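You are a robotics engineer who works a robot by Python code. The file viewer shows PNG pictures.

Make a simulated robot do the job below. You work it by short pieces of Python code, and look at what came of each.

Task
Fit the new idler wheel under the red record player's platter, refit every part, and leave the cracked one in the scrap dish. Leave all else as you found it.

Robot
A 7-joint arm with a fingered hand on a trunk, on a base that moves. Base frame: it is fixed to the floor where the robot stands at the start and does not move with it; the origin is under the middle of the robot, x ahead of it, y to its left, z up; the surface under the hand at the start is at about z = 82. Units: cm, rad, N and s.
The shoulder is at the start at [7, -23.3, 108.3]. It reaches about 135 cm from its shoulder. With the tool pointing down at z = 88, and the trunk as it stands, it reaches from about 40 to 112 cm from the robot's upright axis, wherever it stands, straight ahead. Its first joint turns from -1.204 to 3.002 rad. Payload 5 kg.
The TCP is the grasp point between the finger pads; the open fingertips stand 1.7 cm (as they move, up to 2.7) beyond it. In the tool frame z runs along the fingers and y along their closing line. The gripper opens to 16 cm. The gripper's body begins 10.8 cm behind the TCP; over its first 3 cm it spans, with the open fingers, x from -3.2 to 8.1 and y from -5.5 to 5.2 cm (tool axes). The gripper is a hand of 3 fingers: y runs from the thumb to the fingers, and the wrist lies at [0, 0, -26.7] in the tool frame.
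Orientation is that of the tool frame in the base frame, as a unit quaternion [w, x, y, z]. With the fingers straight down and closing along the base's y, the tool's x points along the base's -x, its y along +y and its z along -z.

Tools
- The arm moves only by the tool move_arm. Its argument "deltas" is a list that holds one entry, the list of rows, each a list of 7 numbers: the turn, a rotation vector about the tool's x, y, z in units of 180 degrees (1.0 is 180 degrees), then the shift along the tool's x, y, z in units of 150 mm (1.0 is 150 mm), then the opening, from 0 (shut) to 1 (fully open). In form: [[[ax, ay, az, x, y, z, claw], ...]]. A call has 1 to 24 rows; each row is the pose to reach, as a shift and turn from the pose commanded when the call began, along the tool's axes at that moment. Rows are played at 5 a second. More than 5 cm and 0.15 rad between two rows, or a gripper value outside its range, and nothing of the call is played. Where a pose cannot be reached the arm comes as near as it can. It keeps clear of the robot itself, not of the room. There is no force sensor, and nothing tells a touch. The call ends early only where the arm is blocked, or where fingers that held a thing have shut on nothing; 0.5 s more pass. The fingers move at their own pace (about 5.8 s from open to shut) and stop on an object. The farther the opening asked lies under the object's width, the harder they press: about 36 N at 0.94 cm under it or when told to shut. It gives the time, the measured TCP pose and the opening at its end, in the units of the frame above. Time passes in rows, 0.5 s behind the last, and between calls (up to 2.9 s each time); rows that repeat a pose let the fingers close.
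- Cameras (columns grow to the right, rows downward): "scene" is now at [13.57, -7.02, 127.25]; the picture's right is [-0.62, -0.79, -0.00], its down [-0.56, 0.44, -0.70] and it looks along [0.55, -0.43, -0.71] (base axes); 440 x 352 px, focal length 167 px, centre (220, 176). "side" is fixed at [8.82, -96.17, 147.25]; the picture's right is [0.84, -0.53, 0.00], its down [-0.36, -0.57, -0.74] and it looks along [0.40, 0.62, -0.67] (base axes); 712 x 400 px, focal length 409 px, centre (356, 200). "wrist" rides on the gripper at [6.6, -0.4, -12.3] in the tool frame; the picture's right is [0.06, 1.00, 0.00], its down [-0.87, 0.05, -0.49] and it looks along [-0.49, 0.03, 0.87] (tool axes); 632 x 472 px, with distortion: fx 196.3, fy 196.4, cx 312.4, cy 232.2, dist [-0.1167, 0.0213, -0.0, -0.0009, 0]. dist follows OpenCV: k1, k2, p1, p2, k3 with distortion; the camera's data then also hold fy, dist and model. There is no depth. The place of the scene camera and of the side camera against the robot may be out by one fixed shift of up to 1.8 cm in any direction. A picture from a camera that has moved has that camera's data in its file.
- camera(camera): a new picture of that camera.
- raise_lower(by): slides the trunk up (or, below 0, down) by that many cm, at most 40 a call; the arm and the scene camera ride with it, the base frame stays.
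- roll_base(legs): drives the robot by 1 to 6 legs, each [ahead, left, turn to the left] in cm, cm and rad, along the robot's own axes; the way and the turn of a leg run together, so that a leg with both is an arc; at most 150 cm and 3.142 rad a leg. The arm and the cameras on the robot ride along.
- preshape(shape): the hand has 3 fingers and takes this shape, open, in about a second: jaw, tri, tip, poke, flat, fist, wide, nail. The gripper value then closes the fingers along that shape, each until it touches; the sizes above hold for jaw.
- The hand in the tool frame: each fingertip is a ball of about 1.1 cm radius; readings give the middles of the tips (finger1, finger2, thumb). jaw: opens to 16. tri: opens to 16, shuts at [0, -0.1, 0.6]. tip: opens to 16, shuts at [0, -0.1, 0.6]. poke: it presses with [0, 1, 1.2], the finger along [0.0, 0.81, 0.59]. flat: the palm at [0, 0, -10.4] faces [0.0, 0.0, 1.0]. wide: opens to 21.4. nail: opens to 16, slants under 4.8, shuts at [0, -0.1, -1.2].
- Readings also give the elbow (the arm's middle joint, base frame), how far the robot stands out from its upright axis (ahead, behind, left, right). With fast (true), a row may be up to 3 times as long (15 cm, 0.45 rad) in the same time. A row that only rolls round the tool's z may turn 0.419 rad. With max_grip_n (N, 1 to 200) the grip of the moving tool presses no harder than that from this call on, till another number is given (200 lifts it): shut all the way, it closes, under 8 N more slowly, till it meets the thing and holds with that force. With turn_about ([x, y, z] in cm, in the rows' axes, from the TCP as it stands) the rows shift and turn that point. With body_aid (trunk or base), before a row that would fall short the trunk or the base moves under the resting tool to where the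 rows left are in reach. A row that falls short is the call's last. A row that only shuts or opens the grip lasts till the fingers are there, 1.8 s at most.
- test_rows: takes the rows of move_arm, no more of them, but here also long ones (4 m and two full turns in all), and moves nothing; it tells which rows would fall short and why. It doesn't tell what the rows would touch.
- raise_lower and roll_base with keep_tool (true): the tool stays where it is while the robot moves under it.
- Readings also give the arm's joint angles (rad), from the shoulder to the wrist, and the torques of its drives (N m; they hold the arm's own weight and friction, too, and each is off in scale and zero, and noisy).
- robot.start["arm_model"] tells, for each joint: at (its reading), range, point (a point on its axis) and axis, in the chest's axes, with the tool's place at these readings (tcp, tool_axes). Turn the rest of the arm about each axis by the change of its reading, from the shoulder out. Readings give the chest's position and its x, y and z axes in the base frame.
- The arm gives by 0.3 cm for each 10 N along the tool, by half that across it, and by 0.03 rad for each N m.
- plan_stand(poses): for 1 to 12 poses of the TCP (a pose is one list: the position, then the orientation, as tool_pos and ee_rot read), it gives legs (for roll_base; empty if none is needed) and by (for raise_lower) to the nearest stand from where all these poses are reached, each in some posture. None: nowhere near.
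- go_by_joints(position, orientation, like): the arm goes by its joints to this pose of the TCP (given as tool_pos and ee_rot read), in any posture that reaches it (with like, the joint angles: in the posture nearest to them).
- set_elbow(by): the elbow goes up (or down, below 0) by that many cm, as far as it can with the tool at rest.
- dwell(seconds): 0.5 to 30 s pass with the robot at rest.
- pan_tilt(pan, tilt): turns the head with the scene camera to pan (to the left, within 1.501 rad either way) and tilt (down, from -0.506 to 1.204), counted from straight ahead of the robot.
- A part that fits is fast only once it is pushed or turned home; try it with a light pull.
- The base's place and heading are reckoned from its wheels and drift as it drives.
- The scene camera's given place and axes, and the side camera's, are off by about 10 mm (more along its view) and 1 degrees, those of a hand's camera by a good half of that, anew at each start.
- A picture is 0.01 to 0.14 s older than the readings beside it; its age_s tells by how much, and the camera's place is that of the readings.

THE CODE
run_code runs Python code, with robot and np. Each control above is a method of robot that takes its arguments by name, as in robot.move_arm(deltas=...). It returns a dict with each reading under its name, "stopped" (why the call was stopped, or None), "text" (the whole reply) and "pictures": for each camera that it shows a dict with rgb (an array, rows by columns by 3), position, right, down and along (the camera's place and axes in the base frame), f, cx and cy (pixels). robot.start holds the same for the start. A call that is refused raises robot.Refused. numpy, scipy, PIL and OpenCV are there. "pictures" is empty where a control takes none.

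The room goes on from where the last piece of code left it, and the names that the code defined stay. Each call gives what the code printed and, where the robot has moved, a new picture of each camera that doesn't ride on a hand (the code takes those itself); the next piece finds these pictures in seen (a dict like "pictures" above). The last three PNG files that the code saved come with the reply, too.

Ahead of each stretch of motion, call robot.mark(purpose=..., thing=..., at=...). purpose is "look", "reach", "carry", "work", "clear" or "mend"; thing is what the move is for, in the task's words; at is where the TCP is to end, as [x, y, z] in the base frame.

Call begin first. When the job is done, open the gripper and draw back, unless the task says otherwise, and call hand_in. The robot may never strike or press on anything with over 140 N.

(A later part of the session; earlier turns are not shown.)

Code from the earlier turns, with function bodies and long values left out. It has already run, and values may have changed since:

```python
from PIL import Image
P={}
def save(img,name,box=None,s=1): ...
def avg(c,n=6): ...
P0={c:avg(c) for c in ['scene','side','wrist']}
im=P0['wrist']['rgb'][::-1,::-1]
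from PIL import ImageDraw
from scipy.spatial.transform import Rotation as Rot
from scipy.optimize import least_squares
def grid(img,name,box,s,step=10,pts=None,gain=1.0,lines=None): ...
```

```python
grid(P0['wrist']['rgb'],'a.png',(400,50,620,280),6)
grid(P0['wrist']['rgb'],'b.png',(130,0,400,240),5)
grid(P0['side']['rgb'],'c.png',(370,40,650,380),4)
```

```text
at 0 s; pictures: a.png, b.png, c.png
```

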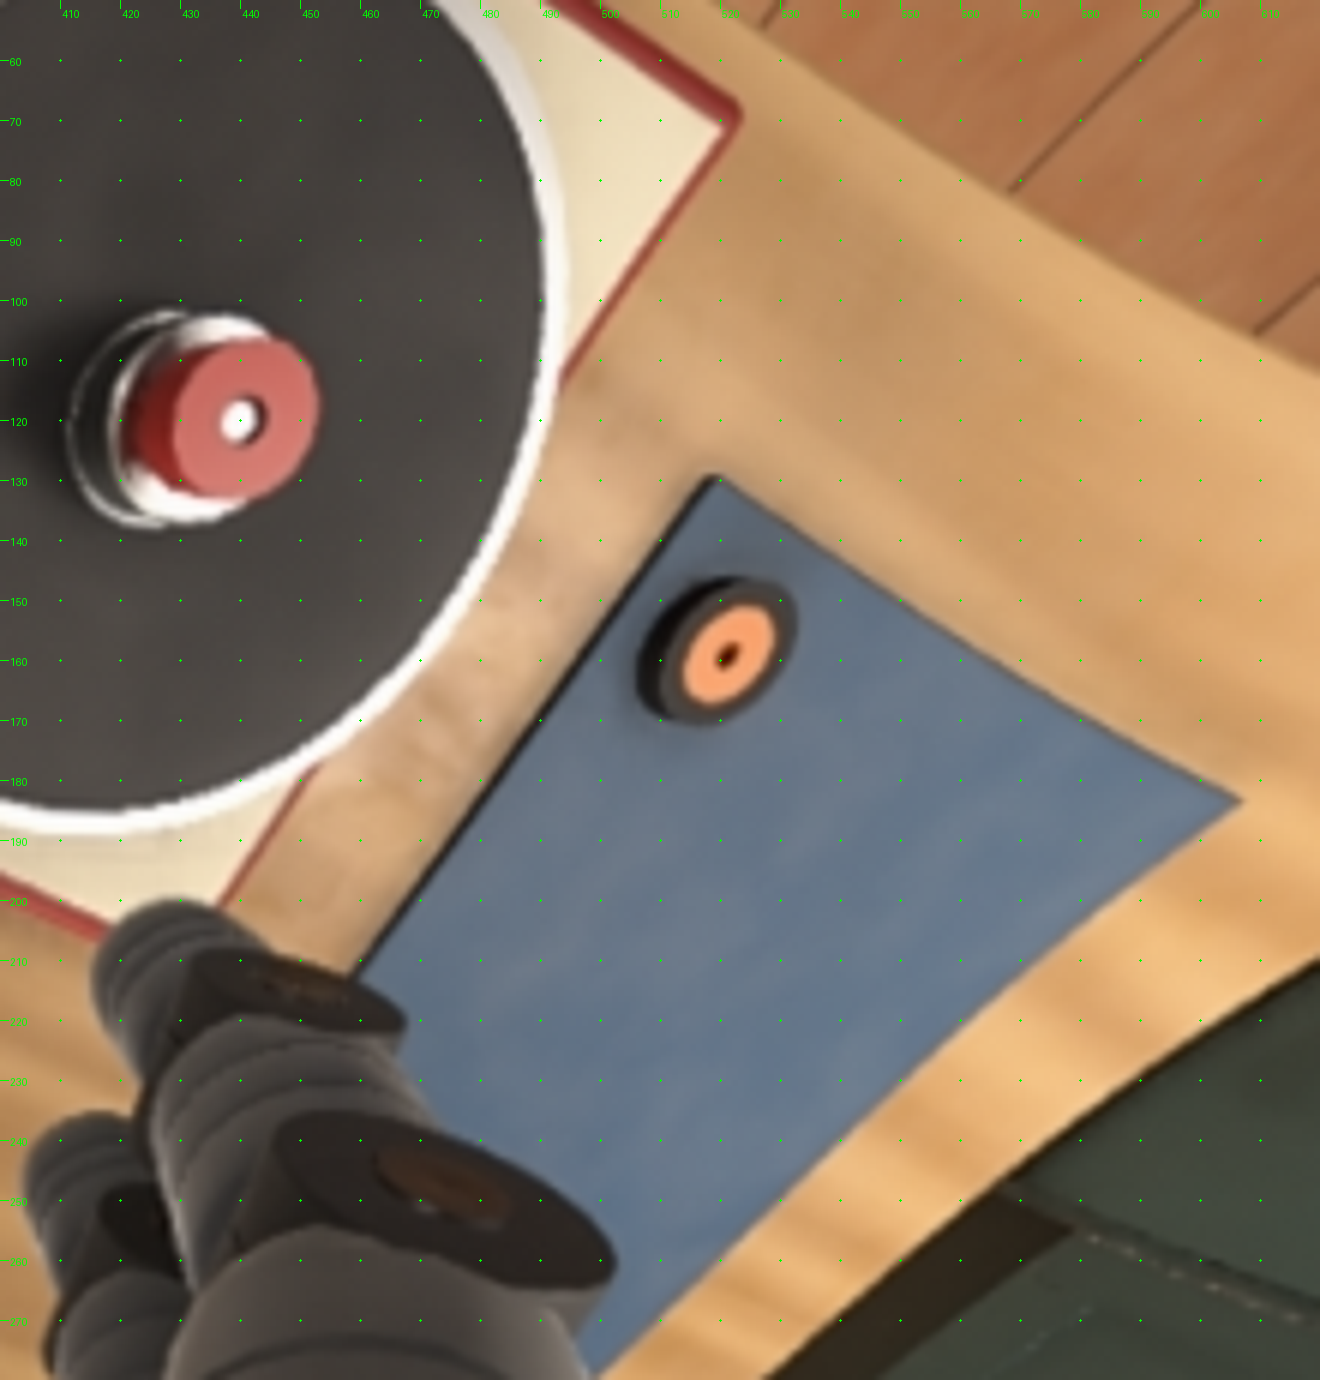

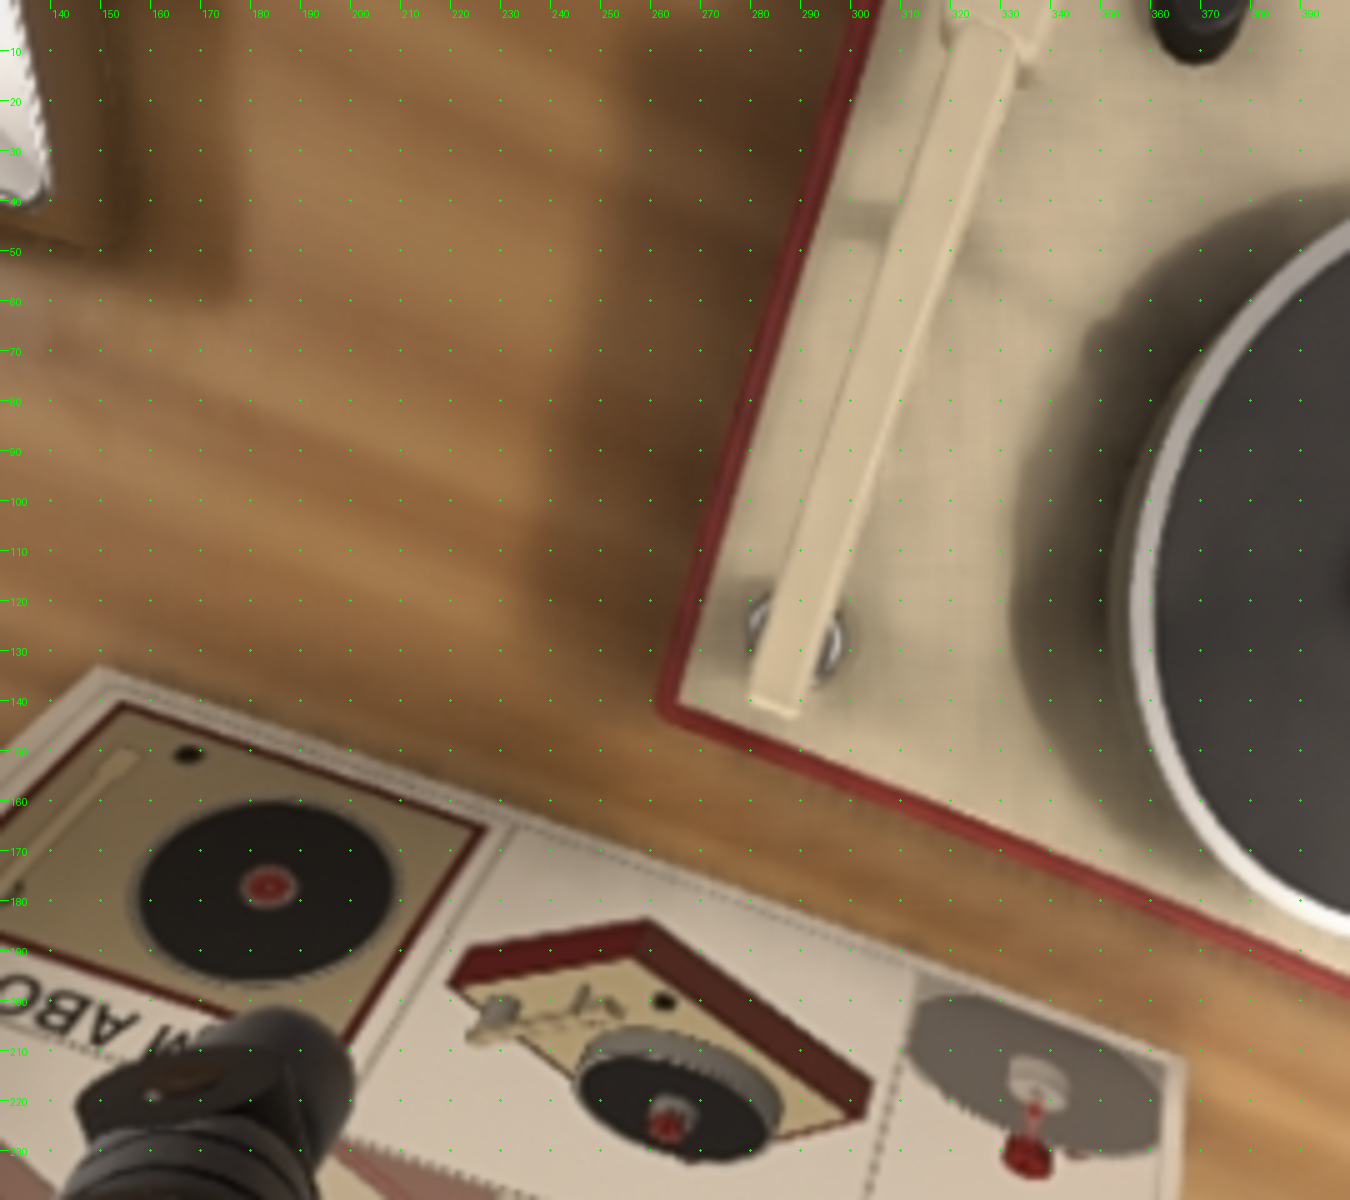

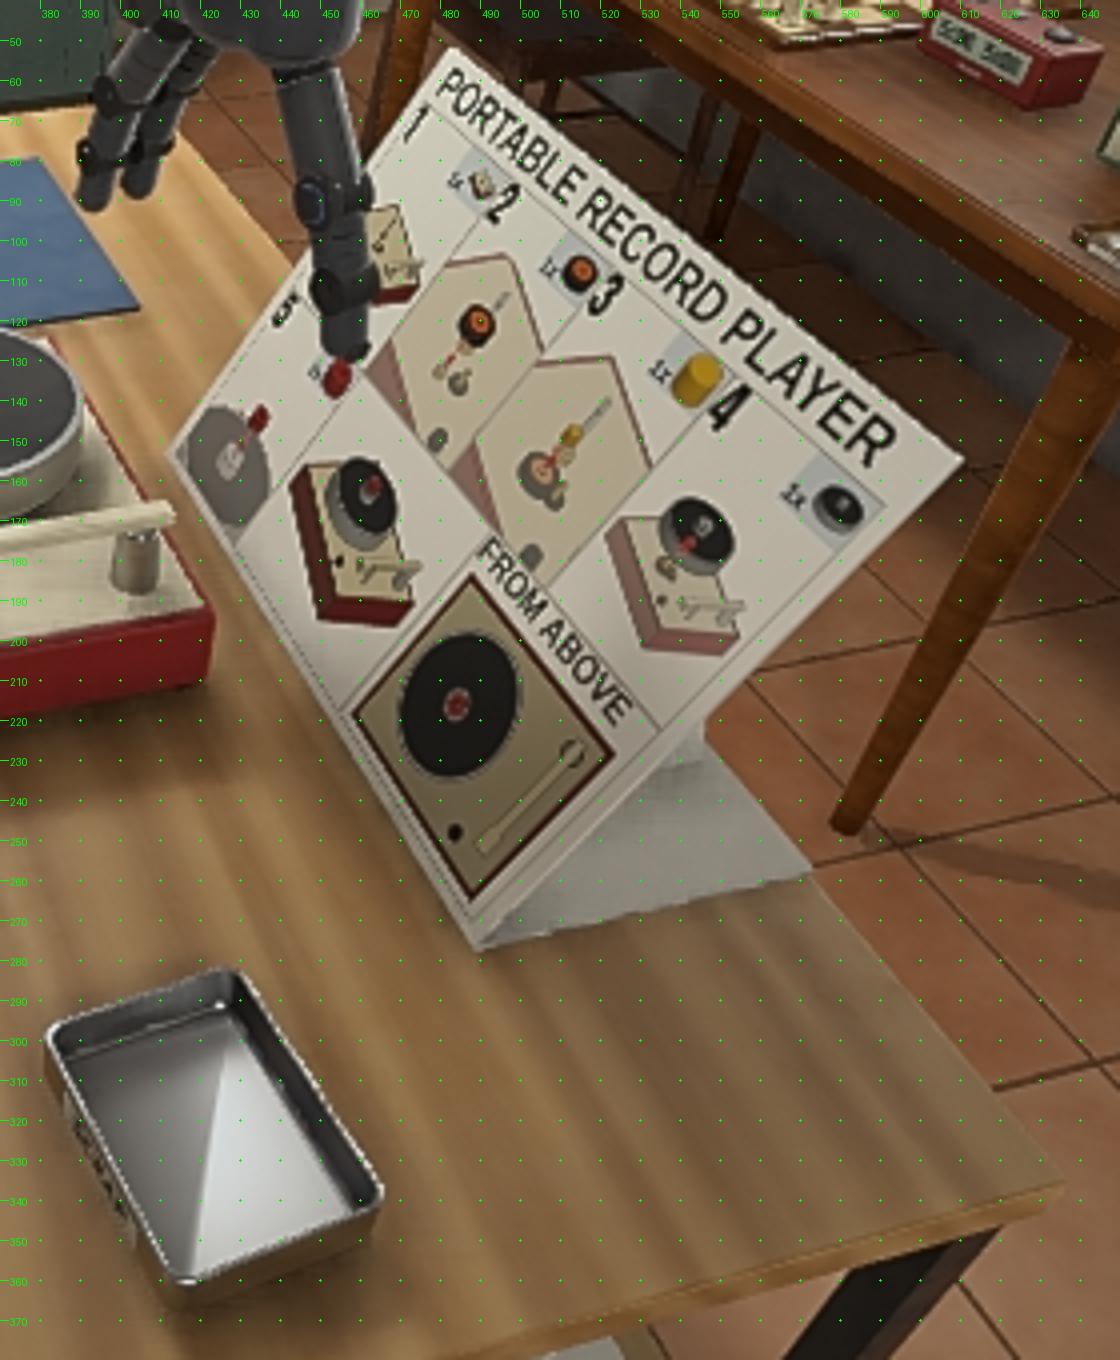

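```python
def q2R(q): return Rot.from_quat([q[1],q[2],q[3],q[0]]).as_matrix()
def R2q(R):
    q=Rot.from_matrix(R).as_quat(); return [q[3],q[0],q[1],q[2]]
CAL={'scene':np.zeros(6),'side':np.zeros(6),'wrist':np.zeros(6)}
for c in P0: P0[c]['cam']=c
def campose(p,cal=None):
    cal=(cal or CAL)[p['cam']]
    R=np.array([p['right'],p['down'],p['along']]).T
    U,_,V=np.linalg.svd(R); R=U@V
    return np.array(p['position'])+R@cal[:3], R@Rot.from_rotvec(cal[3:]).as_matrix()
def proj(p,X,cal=None):
    t,R=campose(p,cal); x=(np.atleast_2d(X)-t)@R
    u=x[:,0]/x[:,2]; v=x[:,1]/x[:,2]
    if 'dist' in p:
        k1,k2,p1,p2,k3=p['dist']; r2=u*u+v*v; k=1+k1*r2+k2*r2*r2+k3*r2**3
        u,v=u*k+2*p1*u*v+p2*(r2+2*u*u), v*k+p1*(r2+2*v*v)+2*p2*u*v
    o=np.c_[p['f']*u+p['cx'],p.get('fy',p['f'])*v+p['cy']]
    return o if np.ndim(X)==2 else o[0]
def ray(p,uv,cal=None):
    t,R=campose(p,cal); uv=np.atleast_2d(np.array(uv,float))
    ud=(uv[:,0]-p['cx'])/p['f']; vd=(uv[:,1]-p['cy'])/p.get('fy',p['f']); u,v=ud.copy(),vd.copy()
    if 'dist' in p:
        k1,k2,p1,p2,k3=p['dist']
        for i in range(60):
            r2=u*u+v*v; k=1+k1*r2+k2*r2*r2+k3*r2**3
            u,v=(ud-2*p1*u*v-p2*(r2+2*u*u))/k,(vd-p1*(r2+2*v*v)-2*p2*u*v)/k
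    d=np.c_[u,v,np.ones_like(u)]@R.T
    return t,d/np.linalg.norm(d,axis=1)[:,None]
def onz(p,uv,z):
    t,d=ray(p,uv); X=t+d*((z-t[2])/d[:,2])[:,None]
    return X if np.ndim(uv)==2 else X[0]
def tri(obs):
    A=np.zeros((3,3));b=np.zeros(3)
    for p,uv in obs:
        t,d=ray(p,uv); M=np.eye(3)-np.outer(d[0],d[0]); A+=M;b+=M@t
    return np.linalg.solve(A,b)
w0,sc0,si0=P0['wrist'],P0['scene'],P0['side']
OBS={
'cap':[(w0,(440.8,119.6)),(sc0,(187.7,148.2)),(si0,(354.3,128.2))],
'wheel':[(w0,(521.4,159.0)),(sc0,(116.0,204.2)),(si0,(318.4,118.8))],
'matA':[(w0,(519.3,129.2)),(sc0,(130,213.2)),(si0,(307.3,130))],
'matB':[(w0,(607,183.3)),(sc0,(22,245.3)),(si0,(294.2,89.7))],
'matC':[(sc0,(52.8,169.5)),(si0,(379.7,79.1))],
'matD':[(sc0,(128.3,153.7)),(si0,(404.8,116.7))],
'dFL':[(w0,(520.7,71.2)),(sc0,(164.5,198.5)),(si0,(302.8,135.2))],
'dFR':[(sc0,(254,172.5)),(si0,(324.3,207.8))],
'dBR':[(w0,(265.5,140.3)),(si0,(421,191))],
'dBL':[(sc0,(155,153.3)),(si0,(381.5,124.3))],
'cBR':[(w0,(149.8,133)),(sc0,(262.5,131)),(si0,(489.5,277))],
'cBL':[(w0,(367,212)),(si0,(411.3,153.5))],
'cTL':[(w0,(353.5,400.5)),(sc0,(154,69)),(si0,(482.5,51.5))],
'cTR':[(sc0,(255.7,59.3)),(si0,(611,154.5))],
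'c1':[(w0,(183.7,177.3)),(sc0,(241.6,120.6)),(si0,(484,216))],
'c2':[(w0,(167.7,150.8)),(sc0,(252.8,127.6)),(si0,(483.6,248))],
'c3':[(w0,(262.8,200.2)),(sc0,(215.4,127.8)),(si0,(454.6,180.2))],
'c4':[(w0,(249.6,294.8)),(sc0,(201.7,92)),(si0,(490,120.5))],
}
for k,o in OBS.items():
    X=tri(o); print(k,X.round(2),[(proj(p,X)-uv).round(1) for p,uv in o])
S=robot.start
tips=np.array(S['tool_pos'])+np.array(S['fingertips'])@q2R(S['ee_rot']).T
print(tips)
def ballring(p,X,r=1.1):
    t,R=campose(p); d=X-t; d/=np.linalg.norm(d); a=np.cross(d,[0.3,0.5,.2]); a/=np.linalg.norm(a); b=np.cross(d,a)
    th=np.linspace(0,2*np.pi,40)
    return proj(p,X+r*(np.outer(np.cos(th),a)+np.outer(np.sin(th),b)))
grid(w0['rgb'],'a.png',(140,180,480,290),4,lines=[ballring(w0,X) for X in tips])
grid(sc0['rgb'],'b.png',(160,60,250,120),12,lines=[ballring(sc0,X) for X in tips])
grid(si0['rgb'],'c.png',(375,60,475,140),12,lines=[ballring(si0,X) for X in tips])
for p in (w0,sc0,si0): print(proj(p,tips))
```

```text
cap [ 53.21 -26.16  95.09] [array([5.3, 2.8]), array([2.7, 2.2]), array([ 2. , -1.8])]
wheel [56.44 -0.61 83.56] [array([2.3, 2.1]), array([2.8, 2.1]), array([ 0.9, -1.5])]
matA [51.57 -2.84 82.47] [array([2.5, 1.8]), array([2.6, 1.9]), array([ 1.1, -1.3])]
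matB [59.59 22.87 82.09] [array([0.8, 1.5]), array([3.8, 2.1]), array([ 0.3, -2. ])]
matC [88.99 14.18 82.47] [array([2.9, 2.6]), array([ 1. , -3.6])]
matD [ 80.59 -11.46  82.84] [array([1.9, 2.4]), array([ 1.5, -3.8])]
dFL [ 45.6  -12.75  88.16] [array([3.5, 2.2]), array([2.5, 1.6]), array([ 1.1, -1. ])]
dFR [ 37.03 -40.02  88.61] [array([1.2, 1.5]), array([ 2.1, -2.2])]
dBR [ 57.11 -46.8   88.33] [array([ 0.7, -1. ]), array([ 0.8, -0.1])]
dBL [ 66.53 -18.7   88.36] [array([1.6, 2.2]), array([ 1.5, -3.3])]
cBR [ 57.17 -68.55  83.38] [array([-2.1,  3.1]), array([1.5, 2.4]), array([ 1. , -4.7])]
cBL [ 69.28 -28.79  82.68] [array([ 0.9, -1. ]), array([ 0.9, -0.1])]
cTL [ 84.52 -32.71 109.23] [array([6.6, 7.6]), array([3.4, 5. ]), array([ 2.6, -3.5])]
cTR [ 71.71 -72.97 109.91] [array([0.9, 3. ]), array([ 3.4, -7.1])]
c1 [ 63.12 -59.56  89.37] [array([-0.3,  3.2]), array([1.8, 2.3]), array([ 1.2, -4.5])]
c2 [ 59.69 -63.91  85.82] [array([-1.1,  2.6]), array([1.5, 2.2]), array([ 1.4, -4.5])]
c3 [ 66.56 -47.33  88.64] [array([2. , 3.2]), array([2.4, 2.1]), array([ 1.3, -3.7])]
c4 [ 74.42 -46.67 101.26] [array([3.3, 6.6]), array([2.9, 3.3]), array([ 1. , -3.7])]
[[ 59.98 -30.96 104.87]
 [ 63.01 -30.94 104.77]
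 [ 61.47 -49.17 104.95]]
[[436.76773432 213.27902846]
 [423.26573165 246.60476838]
 [191.08784186 218.1655185 ]]
[[188.35511774 108.62964248]
 [183.48778048 105.75762822]
 [229.90748544  93.52718438]]
[[394.17283583  89.03465161]
 [405.13235766  85.95246956]
 [456.67063972 124.60544624]]
at 0 s; pictures: a.png, b.png, c.png
```

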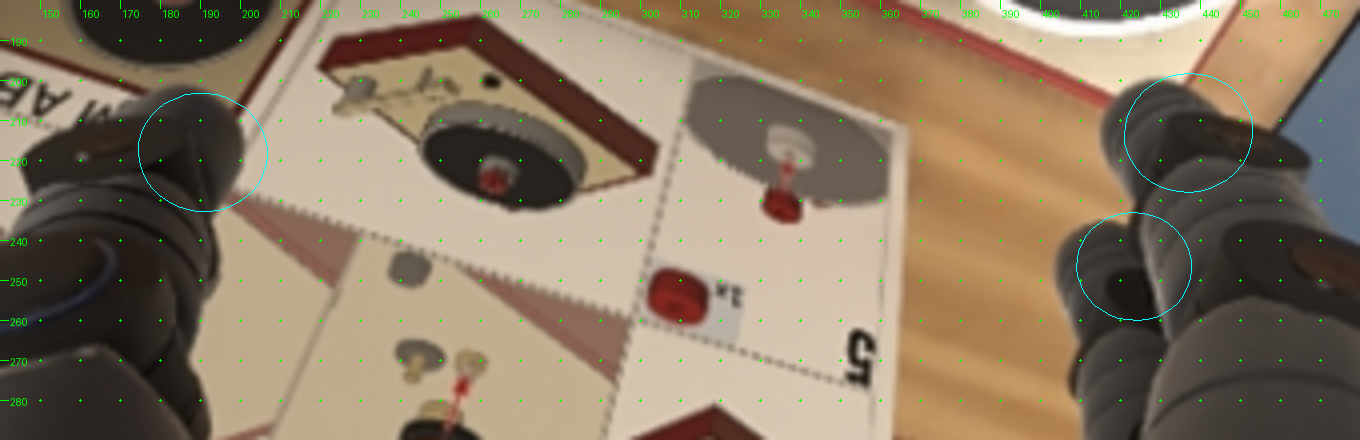

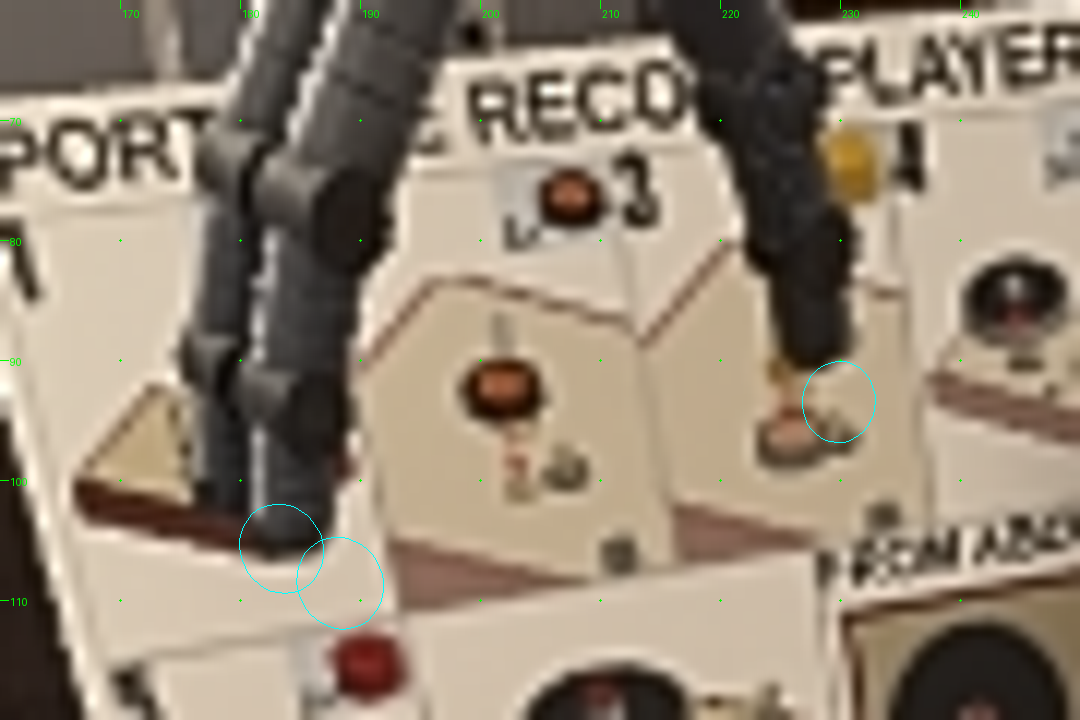

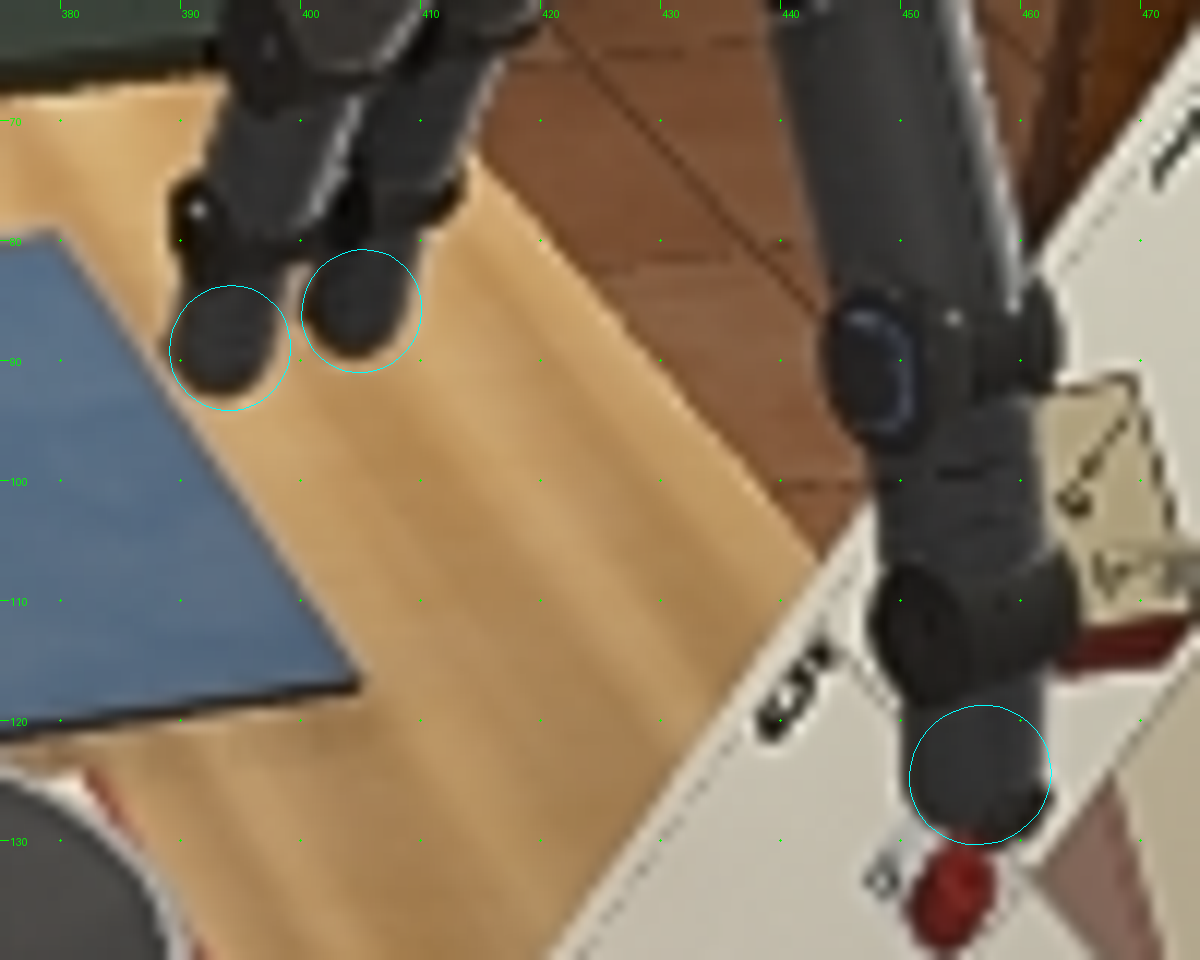

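```python
KNOWN=[(w0,tips[0],(429,212.5),1.5),(w0,tips[1],(416.3,247),1.5),(w0,tips[2],(185,216.3),1.5),
(sc0,tips[0],(184.1,103.2),.7),(sc0,tips[1],(179,100.5),1.),(sc0,tips[2],(227.7,87.3),.7),
(si0,tips[0],(393.4,88.4),.7),(si0,tips[1],(404.6,85.5),.7),(si0,tips[2],(456.2,125),.7)]
LEVEL=[['matA','matB','matC','matD'],['dFL','dFR','dBR','dBL']]
PT={}
def BA(verbose=True):
    global CAL
    names=list(OBS); cams=list(CAL)
    x0=np.r_[np.concatenate([CAL[c] for c in cams]),np.concatenate([tri([(o[0],o[1]) for o in OBS[n]]) for n in names])]
    def unpack(x):
        return {c:x[6*i:6*i+6] for i,c in enumerate(cams)},{n:x[6*len(cams)+3*i:6*len(cams)+3*i+3] for i,n in enumerate(names)}
    def res(x):
        cal,pt=unpack(x); r=[]
        for n in names:
            for o in OBS[n]: r+=list((proj(o[0],pt[n],cal)-o[1])/(o[2] if len(o)>2 else 0.5))
        for p,X,uv,s in KNOWN: r+=list((proj(p,X,cal)-uv)/s)
        for c in cams:
            s=(0.5,0.01) if c=='wrist' else (1.3,0.017)
            r+=list(cal[c][:3]/s[0])+list(cal[c][3:]/s[1])
        for L in LEVEL:
            z=np.array([pt[n][2] for n in L]); r+=list((z-z.mean())/0.03)
        return np.array(r)
    s=least_squares(res,x0,loss='soft_l1',f_scale=1.5)
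    cal,pt=unpack(s.x); CAL=cal; PT.update(pt)
    cov=np.linalg.inv(s.jac.T@s.jac); sd=np.sqrt(np.diag(cov)); sc,sp=unpack(sd)
    for c in cams: print(c,cal[c].round(4),sc[c].round(4))
    if verbose:
        for n in names: print(n,pt[n].round(2),sp[n].round(2),[(proj(o[0],pt[n])-o[1]).round(1).tolist() for o in OBS[n]])
        print([(proj(p,X)-uv).round(1).tolist() for p,X,uv,s_ in KNOWN])
np.set_printoptions(suppress=True,linewidth=200)
BA()
```

```text
scene [ 0.0739 -0.0435  1.652  -0.0167  0.013   0.003 ] [0.3984 0.3761 0.4479 0.0056 0.0061 0.0044]
side [ 0.1748  0.5657  0.6656  0.0069  0.0013 -0.004 ] [0.5082 0.4068 0.6118 0.0039 0.0053 0.0046]
wrist [ 0.663   0.0559 -0.0752 -0.0014 -0.0053 -0.0092] [0.0999 0.1103 0.0988 0.0056 0.0041 0.0046]
cap [ 52.94 -26.22  94.71] [0.11 0.15 0.19] [[0.0, -0.1], [-0.1, -0.0], [0.1, 0.0]]
wheel [55.95 -1.52 83.79] [0.23 0.37 0.28] [[0.0, 0.0], [-0.0, -0.0], [-0.0, 0.0]]
matA [51.22 -3.62 82.66] [0.22 0.34 0.29] [[0.1, -0.1], [-0.1, -0.0], [0.2, 0.1]]
matB [58.88 20.98 82.66] [0.34 0.61 0.29] [[-0.1, -0.0], [0.1, 0.1], [-0.1, -0.3]]
matC [87.44 12.32 82.66] [0.54 0.57 0.29] [[0.0, -0.0], [-0.0, -0.0]]
matD [ 79.5  -12.44  82.66] [0.38 0.33 0.29] [[0.0, 0.1], [0.0, -0.0]]
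dFL [ 45.36 -13.16  88.14] [0.19 0.26 0.21] [[-0.0, 0.0], [-0.1, -0.1], [-0.2, 0.2]]
dFR [ 36.87 -40.06  88.13] [0.21 0.2  0.21] [[0.1, -0.0], [0.0, -0.1]]
dBR [ 57.34 -46.57  88.13] [0.13 0.11 0.21] [[0.0, 0.0], [-0.0, 0.1]]
dBL [ 65.73 -19.44  88.13] [0.24 0.24 0.21] [[0.0, -0.2], [-0.1, -0.1]]
cBR [ 57.01 -68.71  82.52] [0.22 0.24 0.3 ] [[-0.3, 0.5], [0.1, 0.2], [-0.5, 0.1]]
cBL [ 69.51 -28.45  82.59] [0.26 0.21 0.38] [[0.0, -0.1], [0.1, -0.0]]
cTL [ 83.64 -32.9  108.71] [0.31 0.15 0.15] [[-0.1, 0.1], [-0.1, 0.1], [-0.1, 0.1]]
cTR [ 71.24 -73.08 108.74] [0.31 0.28 0.2 ] [[-0.0, -0.1], [-0.0, 0.0]]
c1 [ 63.06 -59.72  88.47] [0.18 0.18 0.24] [[0.1, -0.2], [0.0, -0.0], [0.2, -0.1]]
c2 [ 59.58 -64.06  84.96] [0.2  0.21 0.27] [[0.1, -0.1], [-0.0, 0.0], [0.1, -0.1]]
c3 [ 66.49 -47.39  87.8 ] [0.17 0.12 0.24] [[0.1, -0.1], [0.1, -0.1], [0.1, 0.0]]
c4 [ 74.42 -46.73 100.45] [0.2  0.12 0.16] [[0.0, -0.1], [-0.0, -0.1], [0.1, -0.1]]
[[0.5, 0.8], [0.0, -0.3], [0.1, -0.1], [0.3, -0.0], [0.3, -0.3], [-0.1, 0.5], [0.1, 0.4], [-0.1, 0.3], [0.0, -0.7]]
at 0 s; pictures: none, as the robot has not moved
```

```python
from scipy.ndimage import map_coordinates
def circ(c,r,z,n=90):
    th=np.linspace(0,2*np.pi,n); return np.c_[c[0]+r*np.cos(th),c[1]+r*np.sin(th),np.full(n,z)]
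def samp(p,uv,f=None):
    im=np.asarray(p['rgb'],float); g=im.mean(2) if f is None else f(im)
    return map_coordinates(g,[uv[:,1]-.5,uv[:,0]-.5],order=1,mode='nearest')
def edgepts(p,c,r,z,dr,sign,f=None,ths=None,minq=0):
    out=[]
    im=np.asarray(p['rgb'],float); g=im.mean(2) if f is None else f(im)
    for th in (np.linspace(0,2*np.pi,60,endpoint=False) if ths is None else ths):
        rs=np.linspace(r-dr,r+dr,61)
        uv=proj(p,np.c_[c[0]+rs*np.cos(th),c[1]+rs*np.sin(th),np.full(61,z)])
        if uv.min()<1 or uv[:,0].max()>im.shape[1]-1 or uv[:,1].max()>im.shape[0]-1: continue
        v=map_coordinates(g,[uv[:,1]-.5,uv[:,0]-.5],order=1,mode='nearest'); d=np.gradient(v)*sign
        d=np.convolve(d,np.ones(5)/5,'same'); i=np.argmax(d)
        if d[i]<=0: continue
        a=i;b=i
        while a>0 and d[a-1]>0.4*d[i]: a-=1
        while b<60 and d[b+1]>0.4*d[i]: b+=1
        if abs(v[b]-v[a])<minq: continue
        w=d[a:b+1]; out.append((uv[a:b+1]*w[:,None]).sum(0)/w.sum())
    return np.array(out)
def fitcirc(sets,c,r,z,fixz=False,fixr=False):
    def res(x):
        o=[]
        for p,uv in sets:
            X=onz(p,uv,z if fixz else x[3]); t,_=campose(p)
            o+=list((np.hypot(X[:,0]-x[0],X[:,1]-x[1])-(r if fixr else x[2]))*p['f']/np.linalg.norm(X-t,axis=1))
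        return np.r_[o,(x[2]-r)*1e-3,(x[3]-z)*1e-3]
    s=least_squares(res,[c[0],c[1],r,z],loss='cauchy',f_scale=0.4)
    return s.x.round(3),round(float(np.median(abs(s.fun))),3)
C=PT['cap'][:2]
sets=[(p,edgepts(p,C,7.6,91.8,0.7,1)) for p in (w0,sc0,si0)]
m,e=fitcirc(sets,C,7.6,91.8);print('rubber mat',m,e)
red=lambda im: im[...,0]-im[...,2]
sets=[(p,edgepts(p,PT['wheel'],1.3,83.8,0.5,-1,red)) for p in (w0,sc0,si0)]
print('orange',fitcirc(sets,PT['wheel'],1.3,83.8))
L=[circ(m,m[2],m[3]),circ(m,8.0,m[3]-.1),circ(m,8.0,89),circ(C,1.3,94.7),circ(C,1.3,93.3),circ(C,1.8,93.3),circ(C,1.8,m[3]),circ(PT['wheel'],2,83.79),circ(PT['wheel'],2,82.66)]
grid(w0['rgb'],'a.png',(340,20,560,210),6,lines=[proj(w0,l) for l in L])
grid(sc0['rgb'],'b.png',(100,125,230,225),10,lines=[proj(sc0,l) for l in L])
grid(si0['rgb'],'c.png',(300,105,400,185),13,lines=[proj(si0,l) for l in L])
```

```text
rubber mat [ 52.952 -26.219   8.203  91.749] 0.12
orange (array([55.976, -1.493,  1.4  , 83.77 ]), 0.076)
at 0 s; pictures: a.png, b.png, c.png
```

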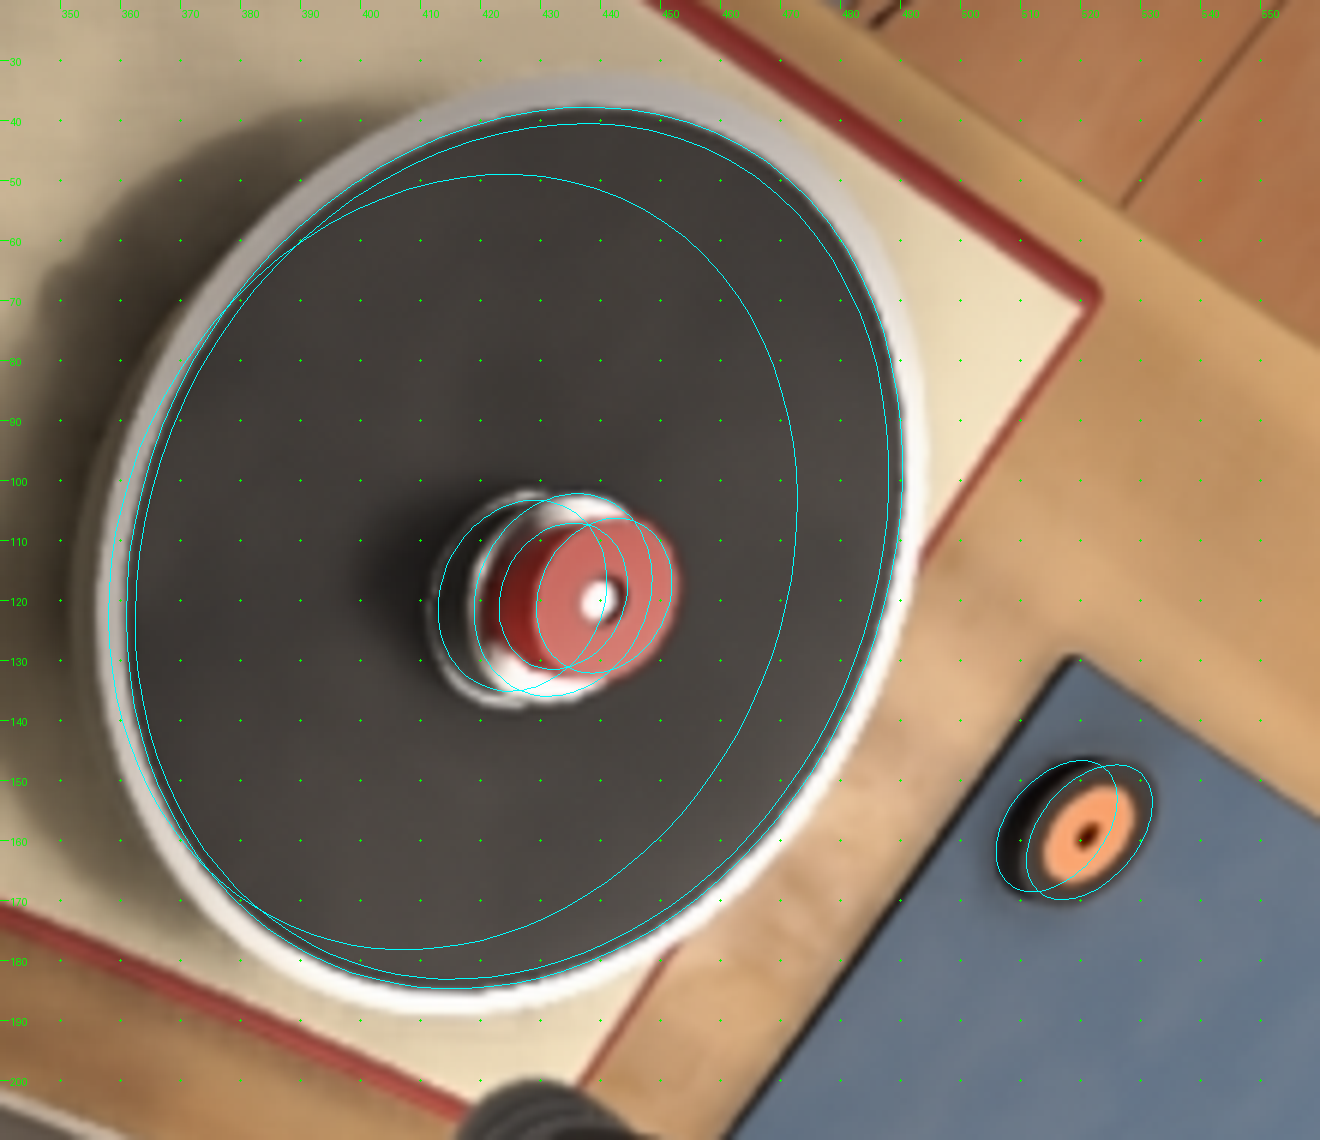

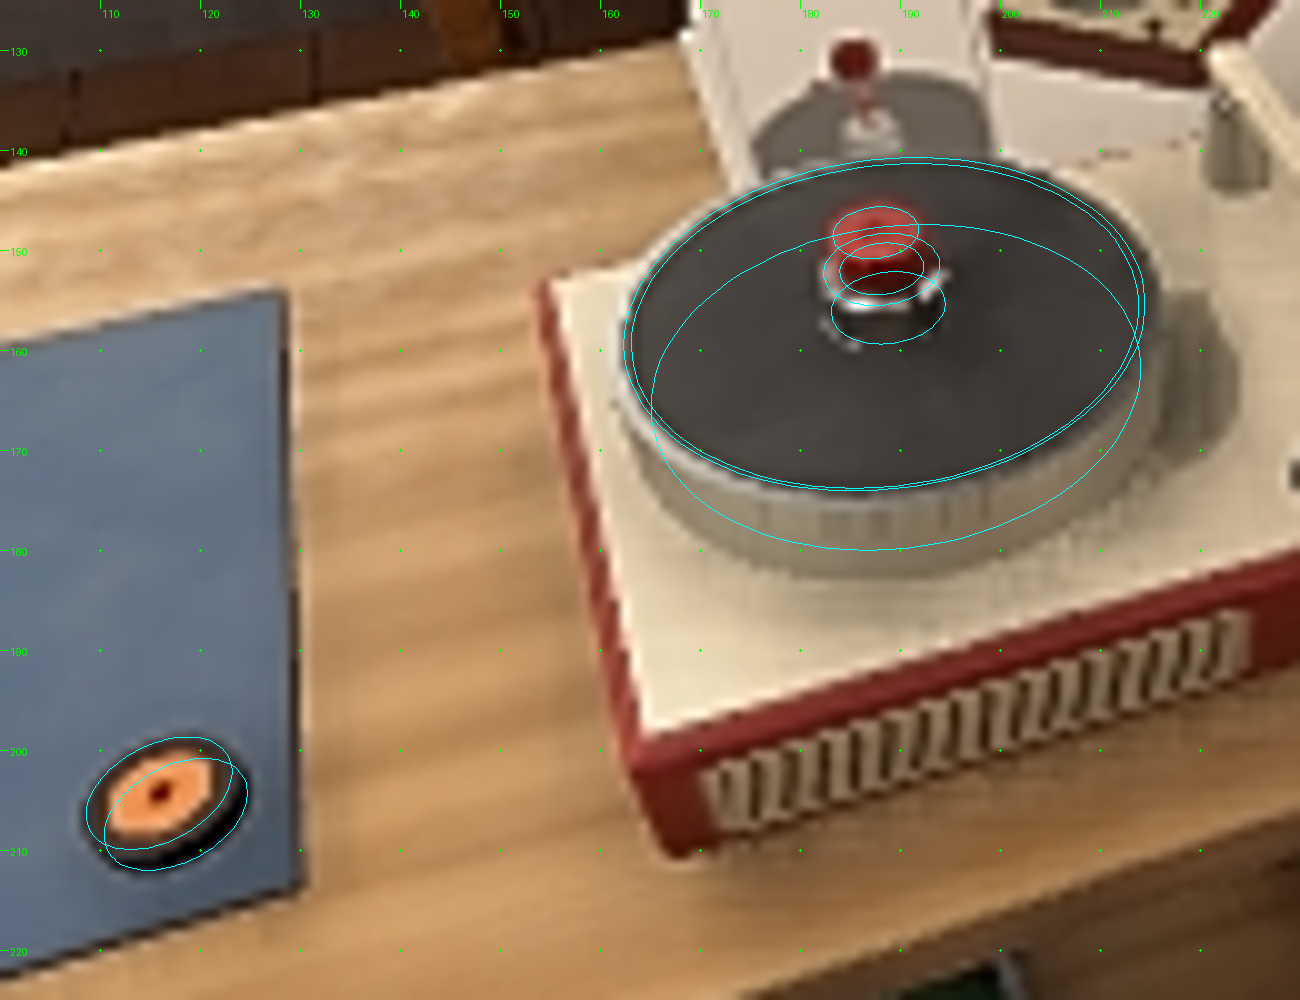

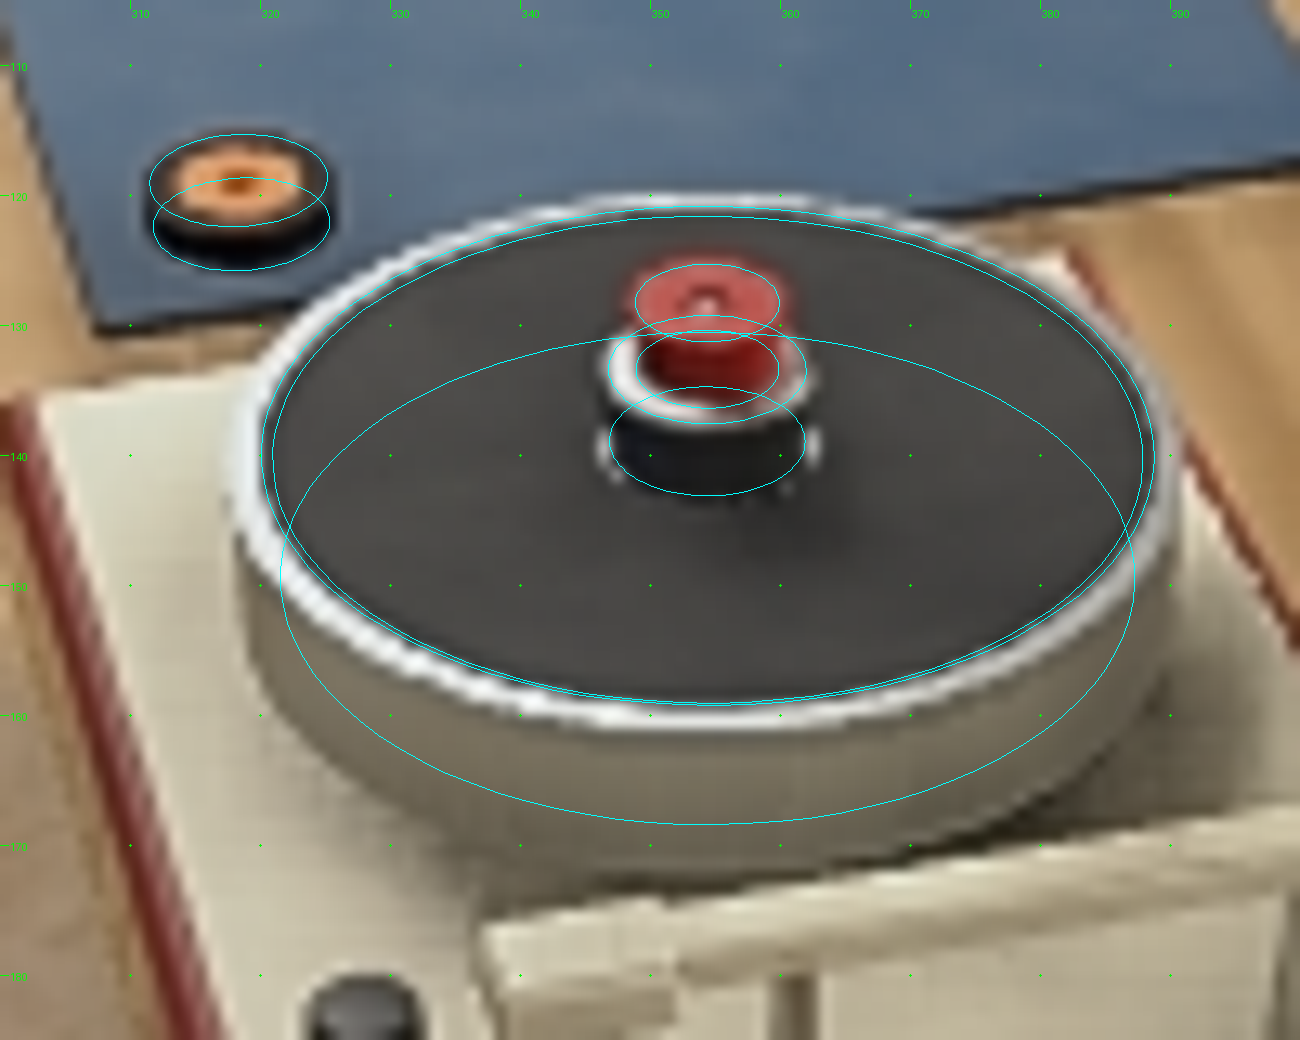

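```python
from scipy.special import comb
R0=q2R([0,0,1,0])
def Ryaw(y): return Rot.from_rotvec([0,0,y]).as_matrix()@R0
CMD={'p':np.array(S['tool_pos'],float),'R':R0.copy(),'g':1.0}
LAST=S; LOG=[]
def rep(r):
    global LAST
    LAST=r; LOG.append((CMD['p'].copy(),r))
    e=Rot.from_matrix(q2R(r['ee_rot'])@CMD['R'].T).as_rotvec()
    print('t',r['time'],'stopped',r['stopped'],'pos',r['tool_pos'],'err',(np.array(r['tool_pos'])-CMD['p']).round(2),'rot err',e.round(4),'open',r['opening'],'tips',r['fingertips'])
    print('  q',r['joint angles'],'tau',r['joint torques'],'chest',r['chest position'])
def mkrows(poses):
    rows=[]
    for p,R,g in poses:
        rows.append([float(v) for v in np.r_[Rot.from_matrix(CMD['R'].T@R).as_rotvec()/np.pi,CMD['R'].T@(np.array(p)-CMD['p'])/15,g]])
    return rows
def play(poses,**kw):
    r=robot.move_arm(deltas=[mkrows(poses)],**kw)
    CMD['p']=np.array(poses[-1][0],float);CMD['R']=poses[-1][1];CMD['g']=poses[-1][2]
    rep(r)
    if r['stopped']: print(r['text'])
    return r
def path(ctrl,n,R=None,op=None,ease=1.0,opfrom=0):
    pts=np.array([CMD['p']]+[np.array(c,float) for c in ctrl]); k=len(pts)-1
    u=np.linspace(0,1,400); B=sum(comb(k,i)*np.outer(u**i*(1-u)**(k-i),pts[i]) for i in range(k+1))
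    s=np.r_[0,np.cumsum(np.linalg.norm(np.diff(B,axis=0),axis=1))]
    R=CMD['R'] if R is None else R; rv=Rot.from_matrix(R@CMD['R'].T).as_rotvec()
    g=CMD['g'] if op is None else op/16
    out=[]
    for i in range(1,n+1):
        t=i/n; a=ease*(3*t*t-2*t**3)+(1-ease)*t
        p=np.array([np.interp(a*s[-1],s,B[:,j]) for j in range(3)]) if s[-1]>1e-9 else pts[0]
        out.append((p,Rot.from_rotvec(rv*a).as_matrix()@CMD['R'],g if i>opfrom else CMD['g']))
    return out
def shot(c,n=4):
    L=[robot.camera(camera=c) for _ in range(n)]
    p=dict(L[-1]['pictures'][c]); p['rgb']=np.mean([np.asarray(l['pictures'][c]['rgb'],float) for l in L],0); p['cam']=c
    r=L[-1] if 'tool_pos' in L[-1] else LAST
    p['tcp']=np.array(r['tool_pos']);p['Rt']=q2R(r['ee_rot']);p['tips']=np.array(r['fingertips']);p['cmd']=CMD['p'].copy();p['cmdR']=CMD['R'].copy()
    return p
print(robot.camera(camera='wrist')['text'])
goal=[52.95,-26.3,98.5]
robot.mark(purpose='reach',thing='red cap on the platter spindle',at=[52.95,-26.3,94.9])
play(path([[56,-31,105],[52.95,-26.3,103],goal],14,op=5.0))
w1=shot('wrist');sc1=shot('scene');si1=shot('side')
print(w1['tcp'],w1['tips'],w1['position'],sc1['position'])
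grid(w1['rgb'],'a.png',(0,0,632,472),2.2,step=20)
```

```text
taken
t 3.8 stopped None pos [52.76, -26.19, 98.59] err [-0.19  0.11  0.09] rot err [0.    0.002 0.   ] open 4.95 tips [[1.52, 3.54, 0.72], [-1.53, 3.5, 0.7], [-0.02, -3.72, 0.53]]
  q [-0.408, 2.396, 0.754, 2.337, -1.103, 0.618, 1.396] tau [28.54, 18.97, 13.57, -9.9, 0.35, -0.13, 0.02] chest [0.2, -0.52, 108.28]
[ 52.76 -26.19  98.59] [[ 1.52  3.54  0.72]
 [-1.53  3.5   0.7 ]
 [-0.02 -3.72  0.53]] [ 46.24 -26.7  111.02] [ 13.57  -6.98 127.28]
at 4 s; pictures: scene, side, a.png
```

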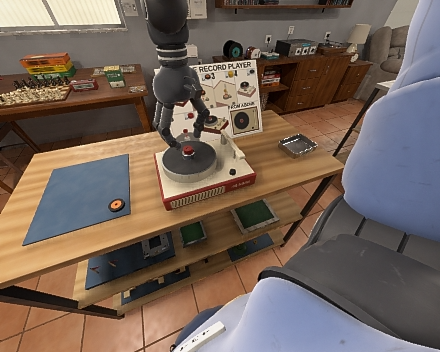

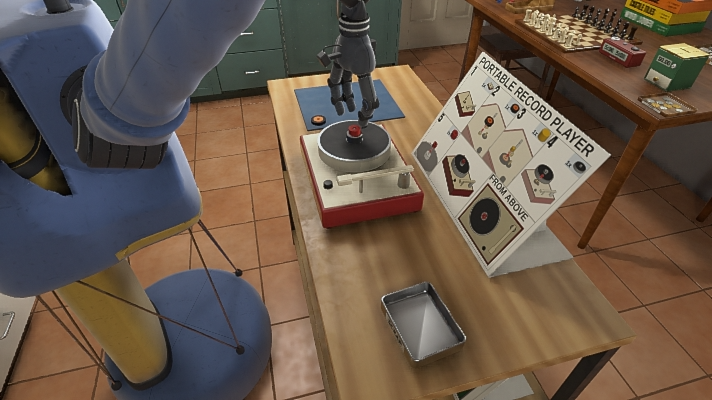

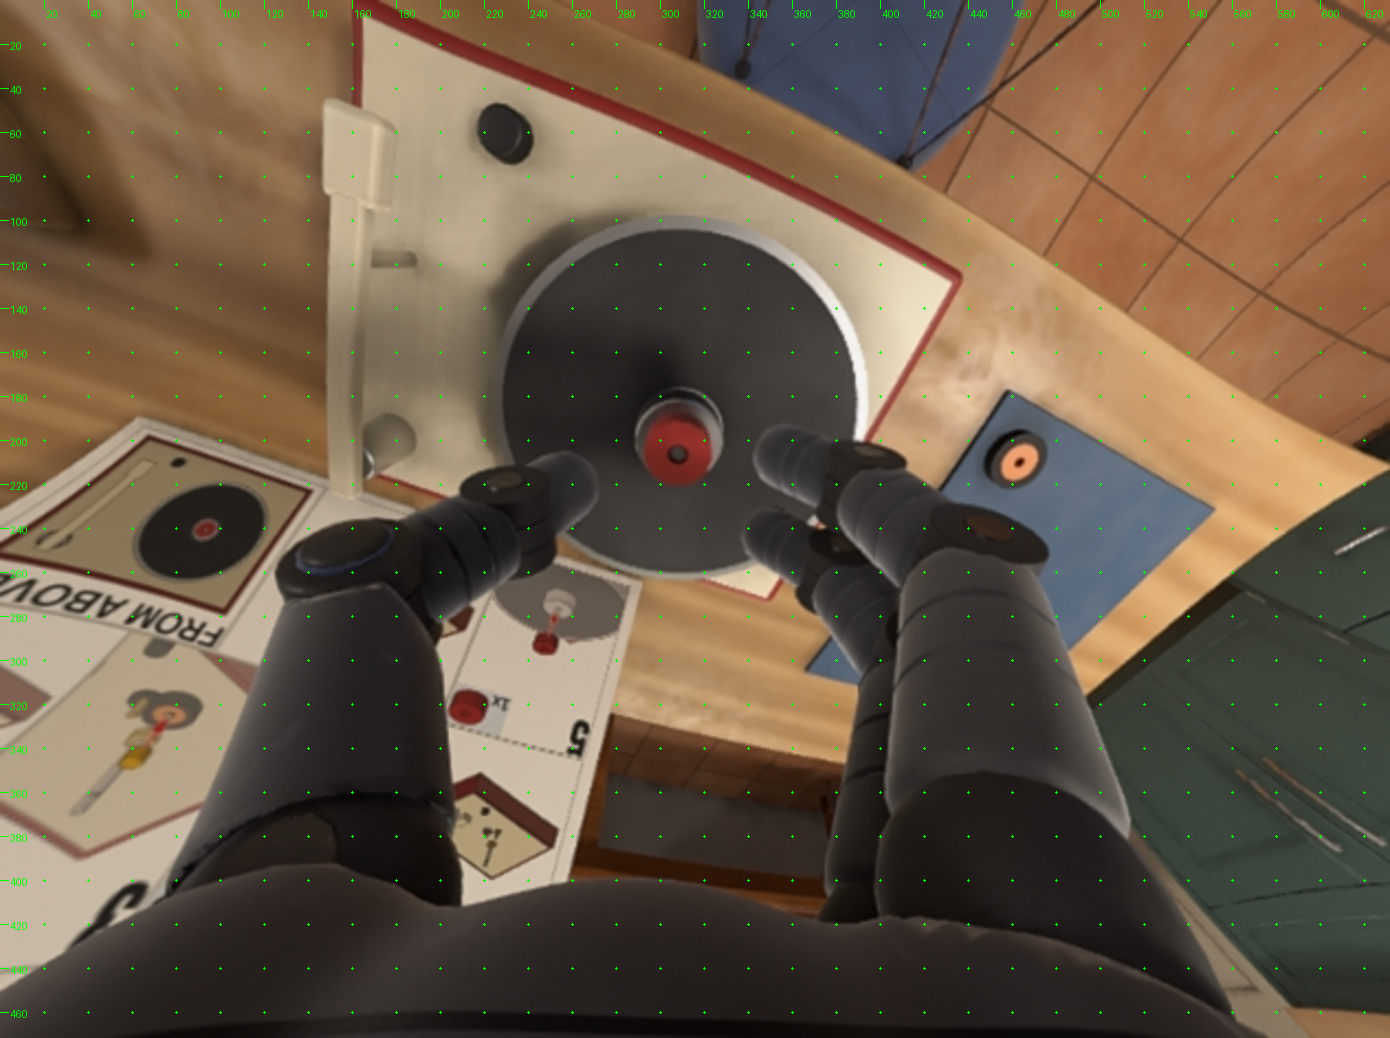

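```python
for p in (w0,w1): print(p['position'],p['right'],p['down'],p['along'])
print(robot.camera(camera='wrist').keys())
print(LAST['text'])
pp={k:proj(w1,v) for k,v in PT.items()}
print({k:v.round(1).tolist() for k,v in pp.items()})
grid(w1['rgb'],'a.png',(280,110,560,320),5,pts=list(pp.values()))
grid(w1['rgb'],'b.png',(40,0,320,300),4.5,pts=list(pp.values()))
tips1=w1['tcp']+w1['tips']@w1['Rt'].T
grid(w1['rgb'],'c.png',(220,160,390,270),8,lines=[ballring(w1,X,r) for X,r in zip(tips1,[.95,.95,1.15])]+[proj(w1,circ(C,1.4,94.7))],gain=1.4)
```

```text
[ 54.97 -40.56 117.62] [-0.0621  0.9981  0.0014] [0.8691 0.0533 0.4919] [ 0.4909  0.0318 -0.8706]
[ 46.24 -26.7  111.02] [-0.0626  0.998   0.0022] [0.8697 0.0534 0.4907] [ 0.4896  0.0326 -0.8713]
dict_keys(['stopped', 'text', 'taken', 'pictures'])
time: 3.8
tool_pos: [52.76, -26.19, 98.59]
ee_rot: [-0.001, 0.0, 1.0, 0.0]
opening: 4.95
shape: jaw
fingertips: [[1.52, 3.54, 0.72], [-1.53, 3.5, 0.7], [-0.02, -3.72, 0.53]]
joint angles: [-0.408, 2.396, 0.754, 2.337, -1.103, 0.618, 1.396]
joint torques: [28.54, 18.97, 13.57, -9.9, 0.35, -0.13, 0.02]
elbow: [26.85, -59.69, 146.91]
joints allow a turn about the tool's z of: [1.571, -4.363]
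trunk travel left (down, up): [-47.3, 46.7]
robot x, y, heading: [-0.02, -0.22, 0.001]
stands out: [58.7, 28.0, 28.0, 69.9]
chest position: [0.2, -0.52, 108.28]
chest axes: [[1.0, 0.0, -0.0028], [0.0, 1.0, 0.0041], [0.0028, -0.0041, 1.0]]
head pan, tilt: [-0.667, 0.789]
{'cap': [306.6, 207.2], 'wheel': [461.8, 210.7], 'matA': [457.2, 178.4], 'matB': [550.3, 231.9], 'matC': [450.9, 326.4], 'matD': [365.4, 304.9], 'dFL': [431.0, 130.0], 'dFR': [166.8, 8.9], 'dBR': [158.2, 210.8], 'dBL': [347.7, 271.8], 'cBR': [64.9, 190.0], 'cBL': [291.9, 264.9], 'cTL': [235.6, 484.0], 'cTR': [-2904.9, 1398.3], 'c1': [94.2, 241.0], 'c2': [81.9, 210.6], 'c3': [172.4, 262.1], 'c4': [142.3, 367.9]}
at 4 s; pictures: a.png, b.png, c.png
```

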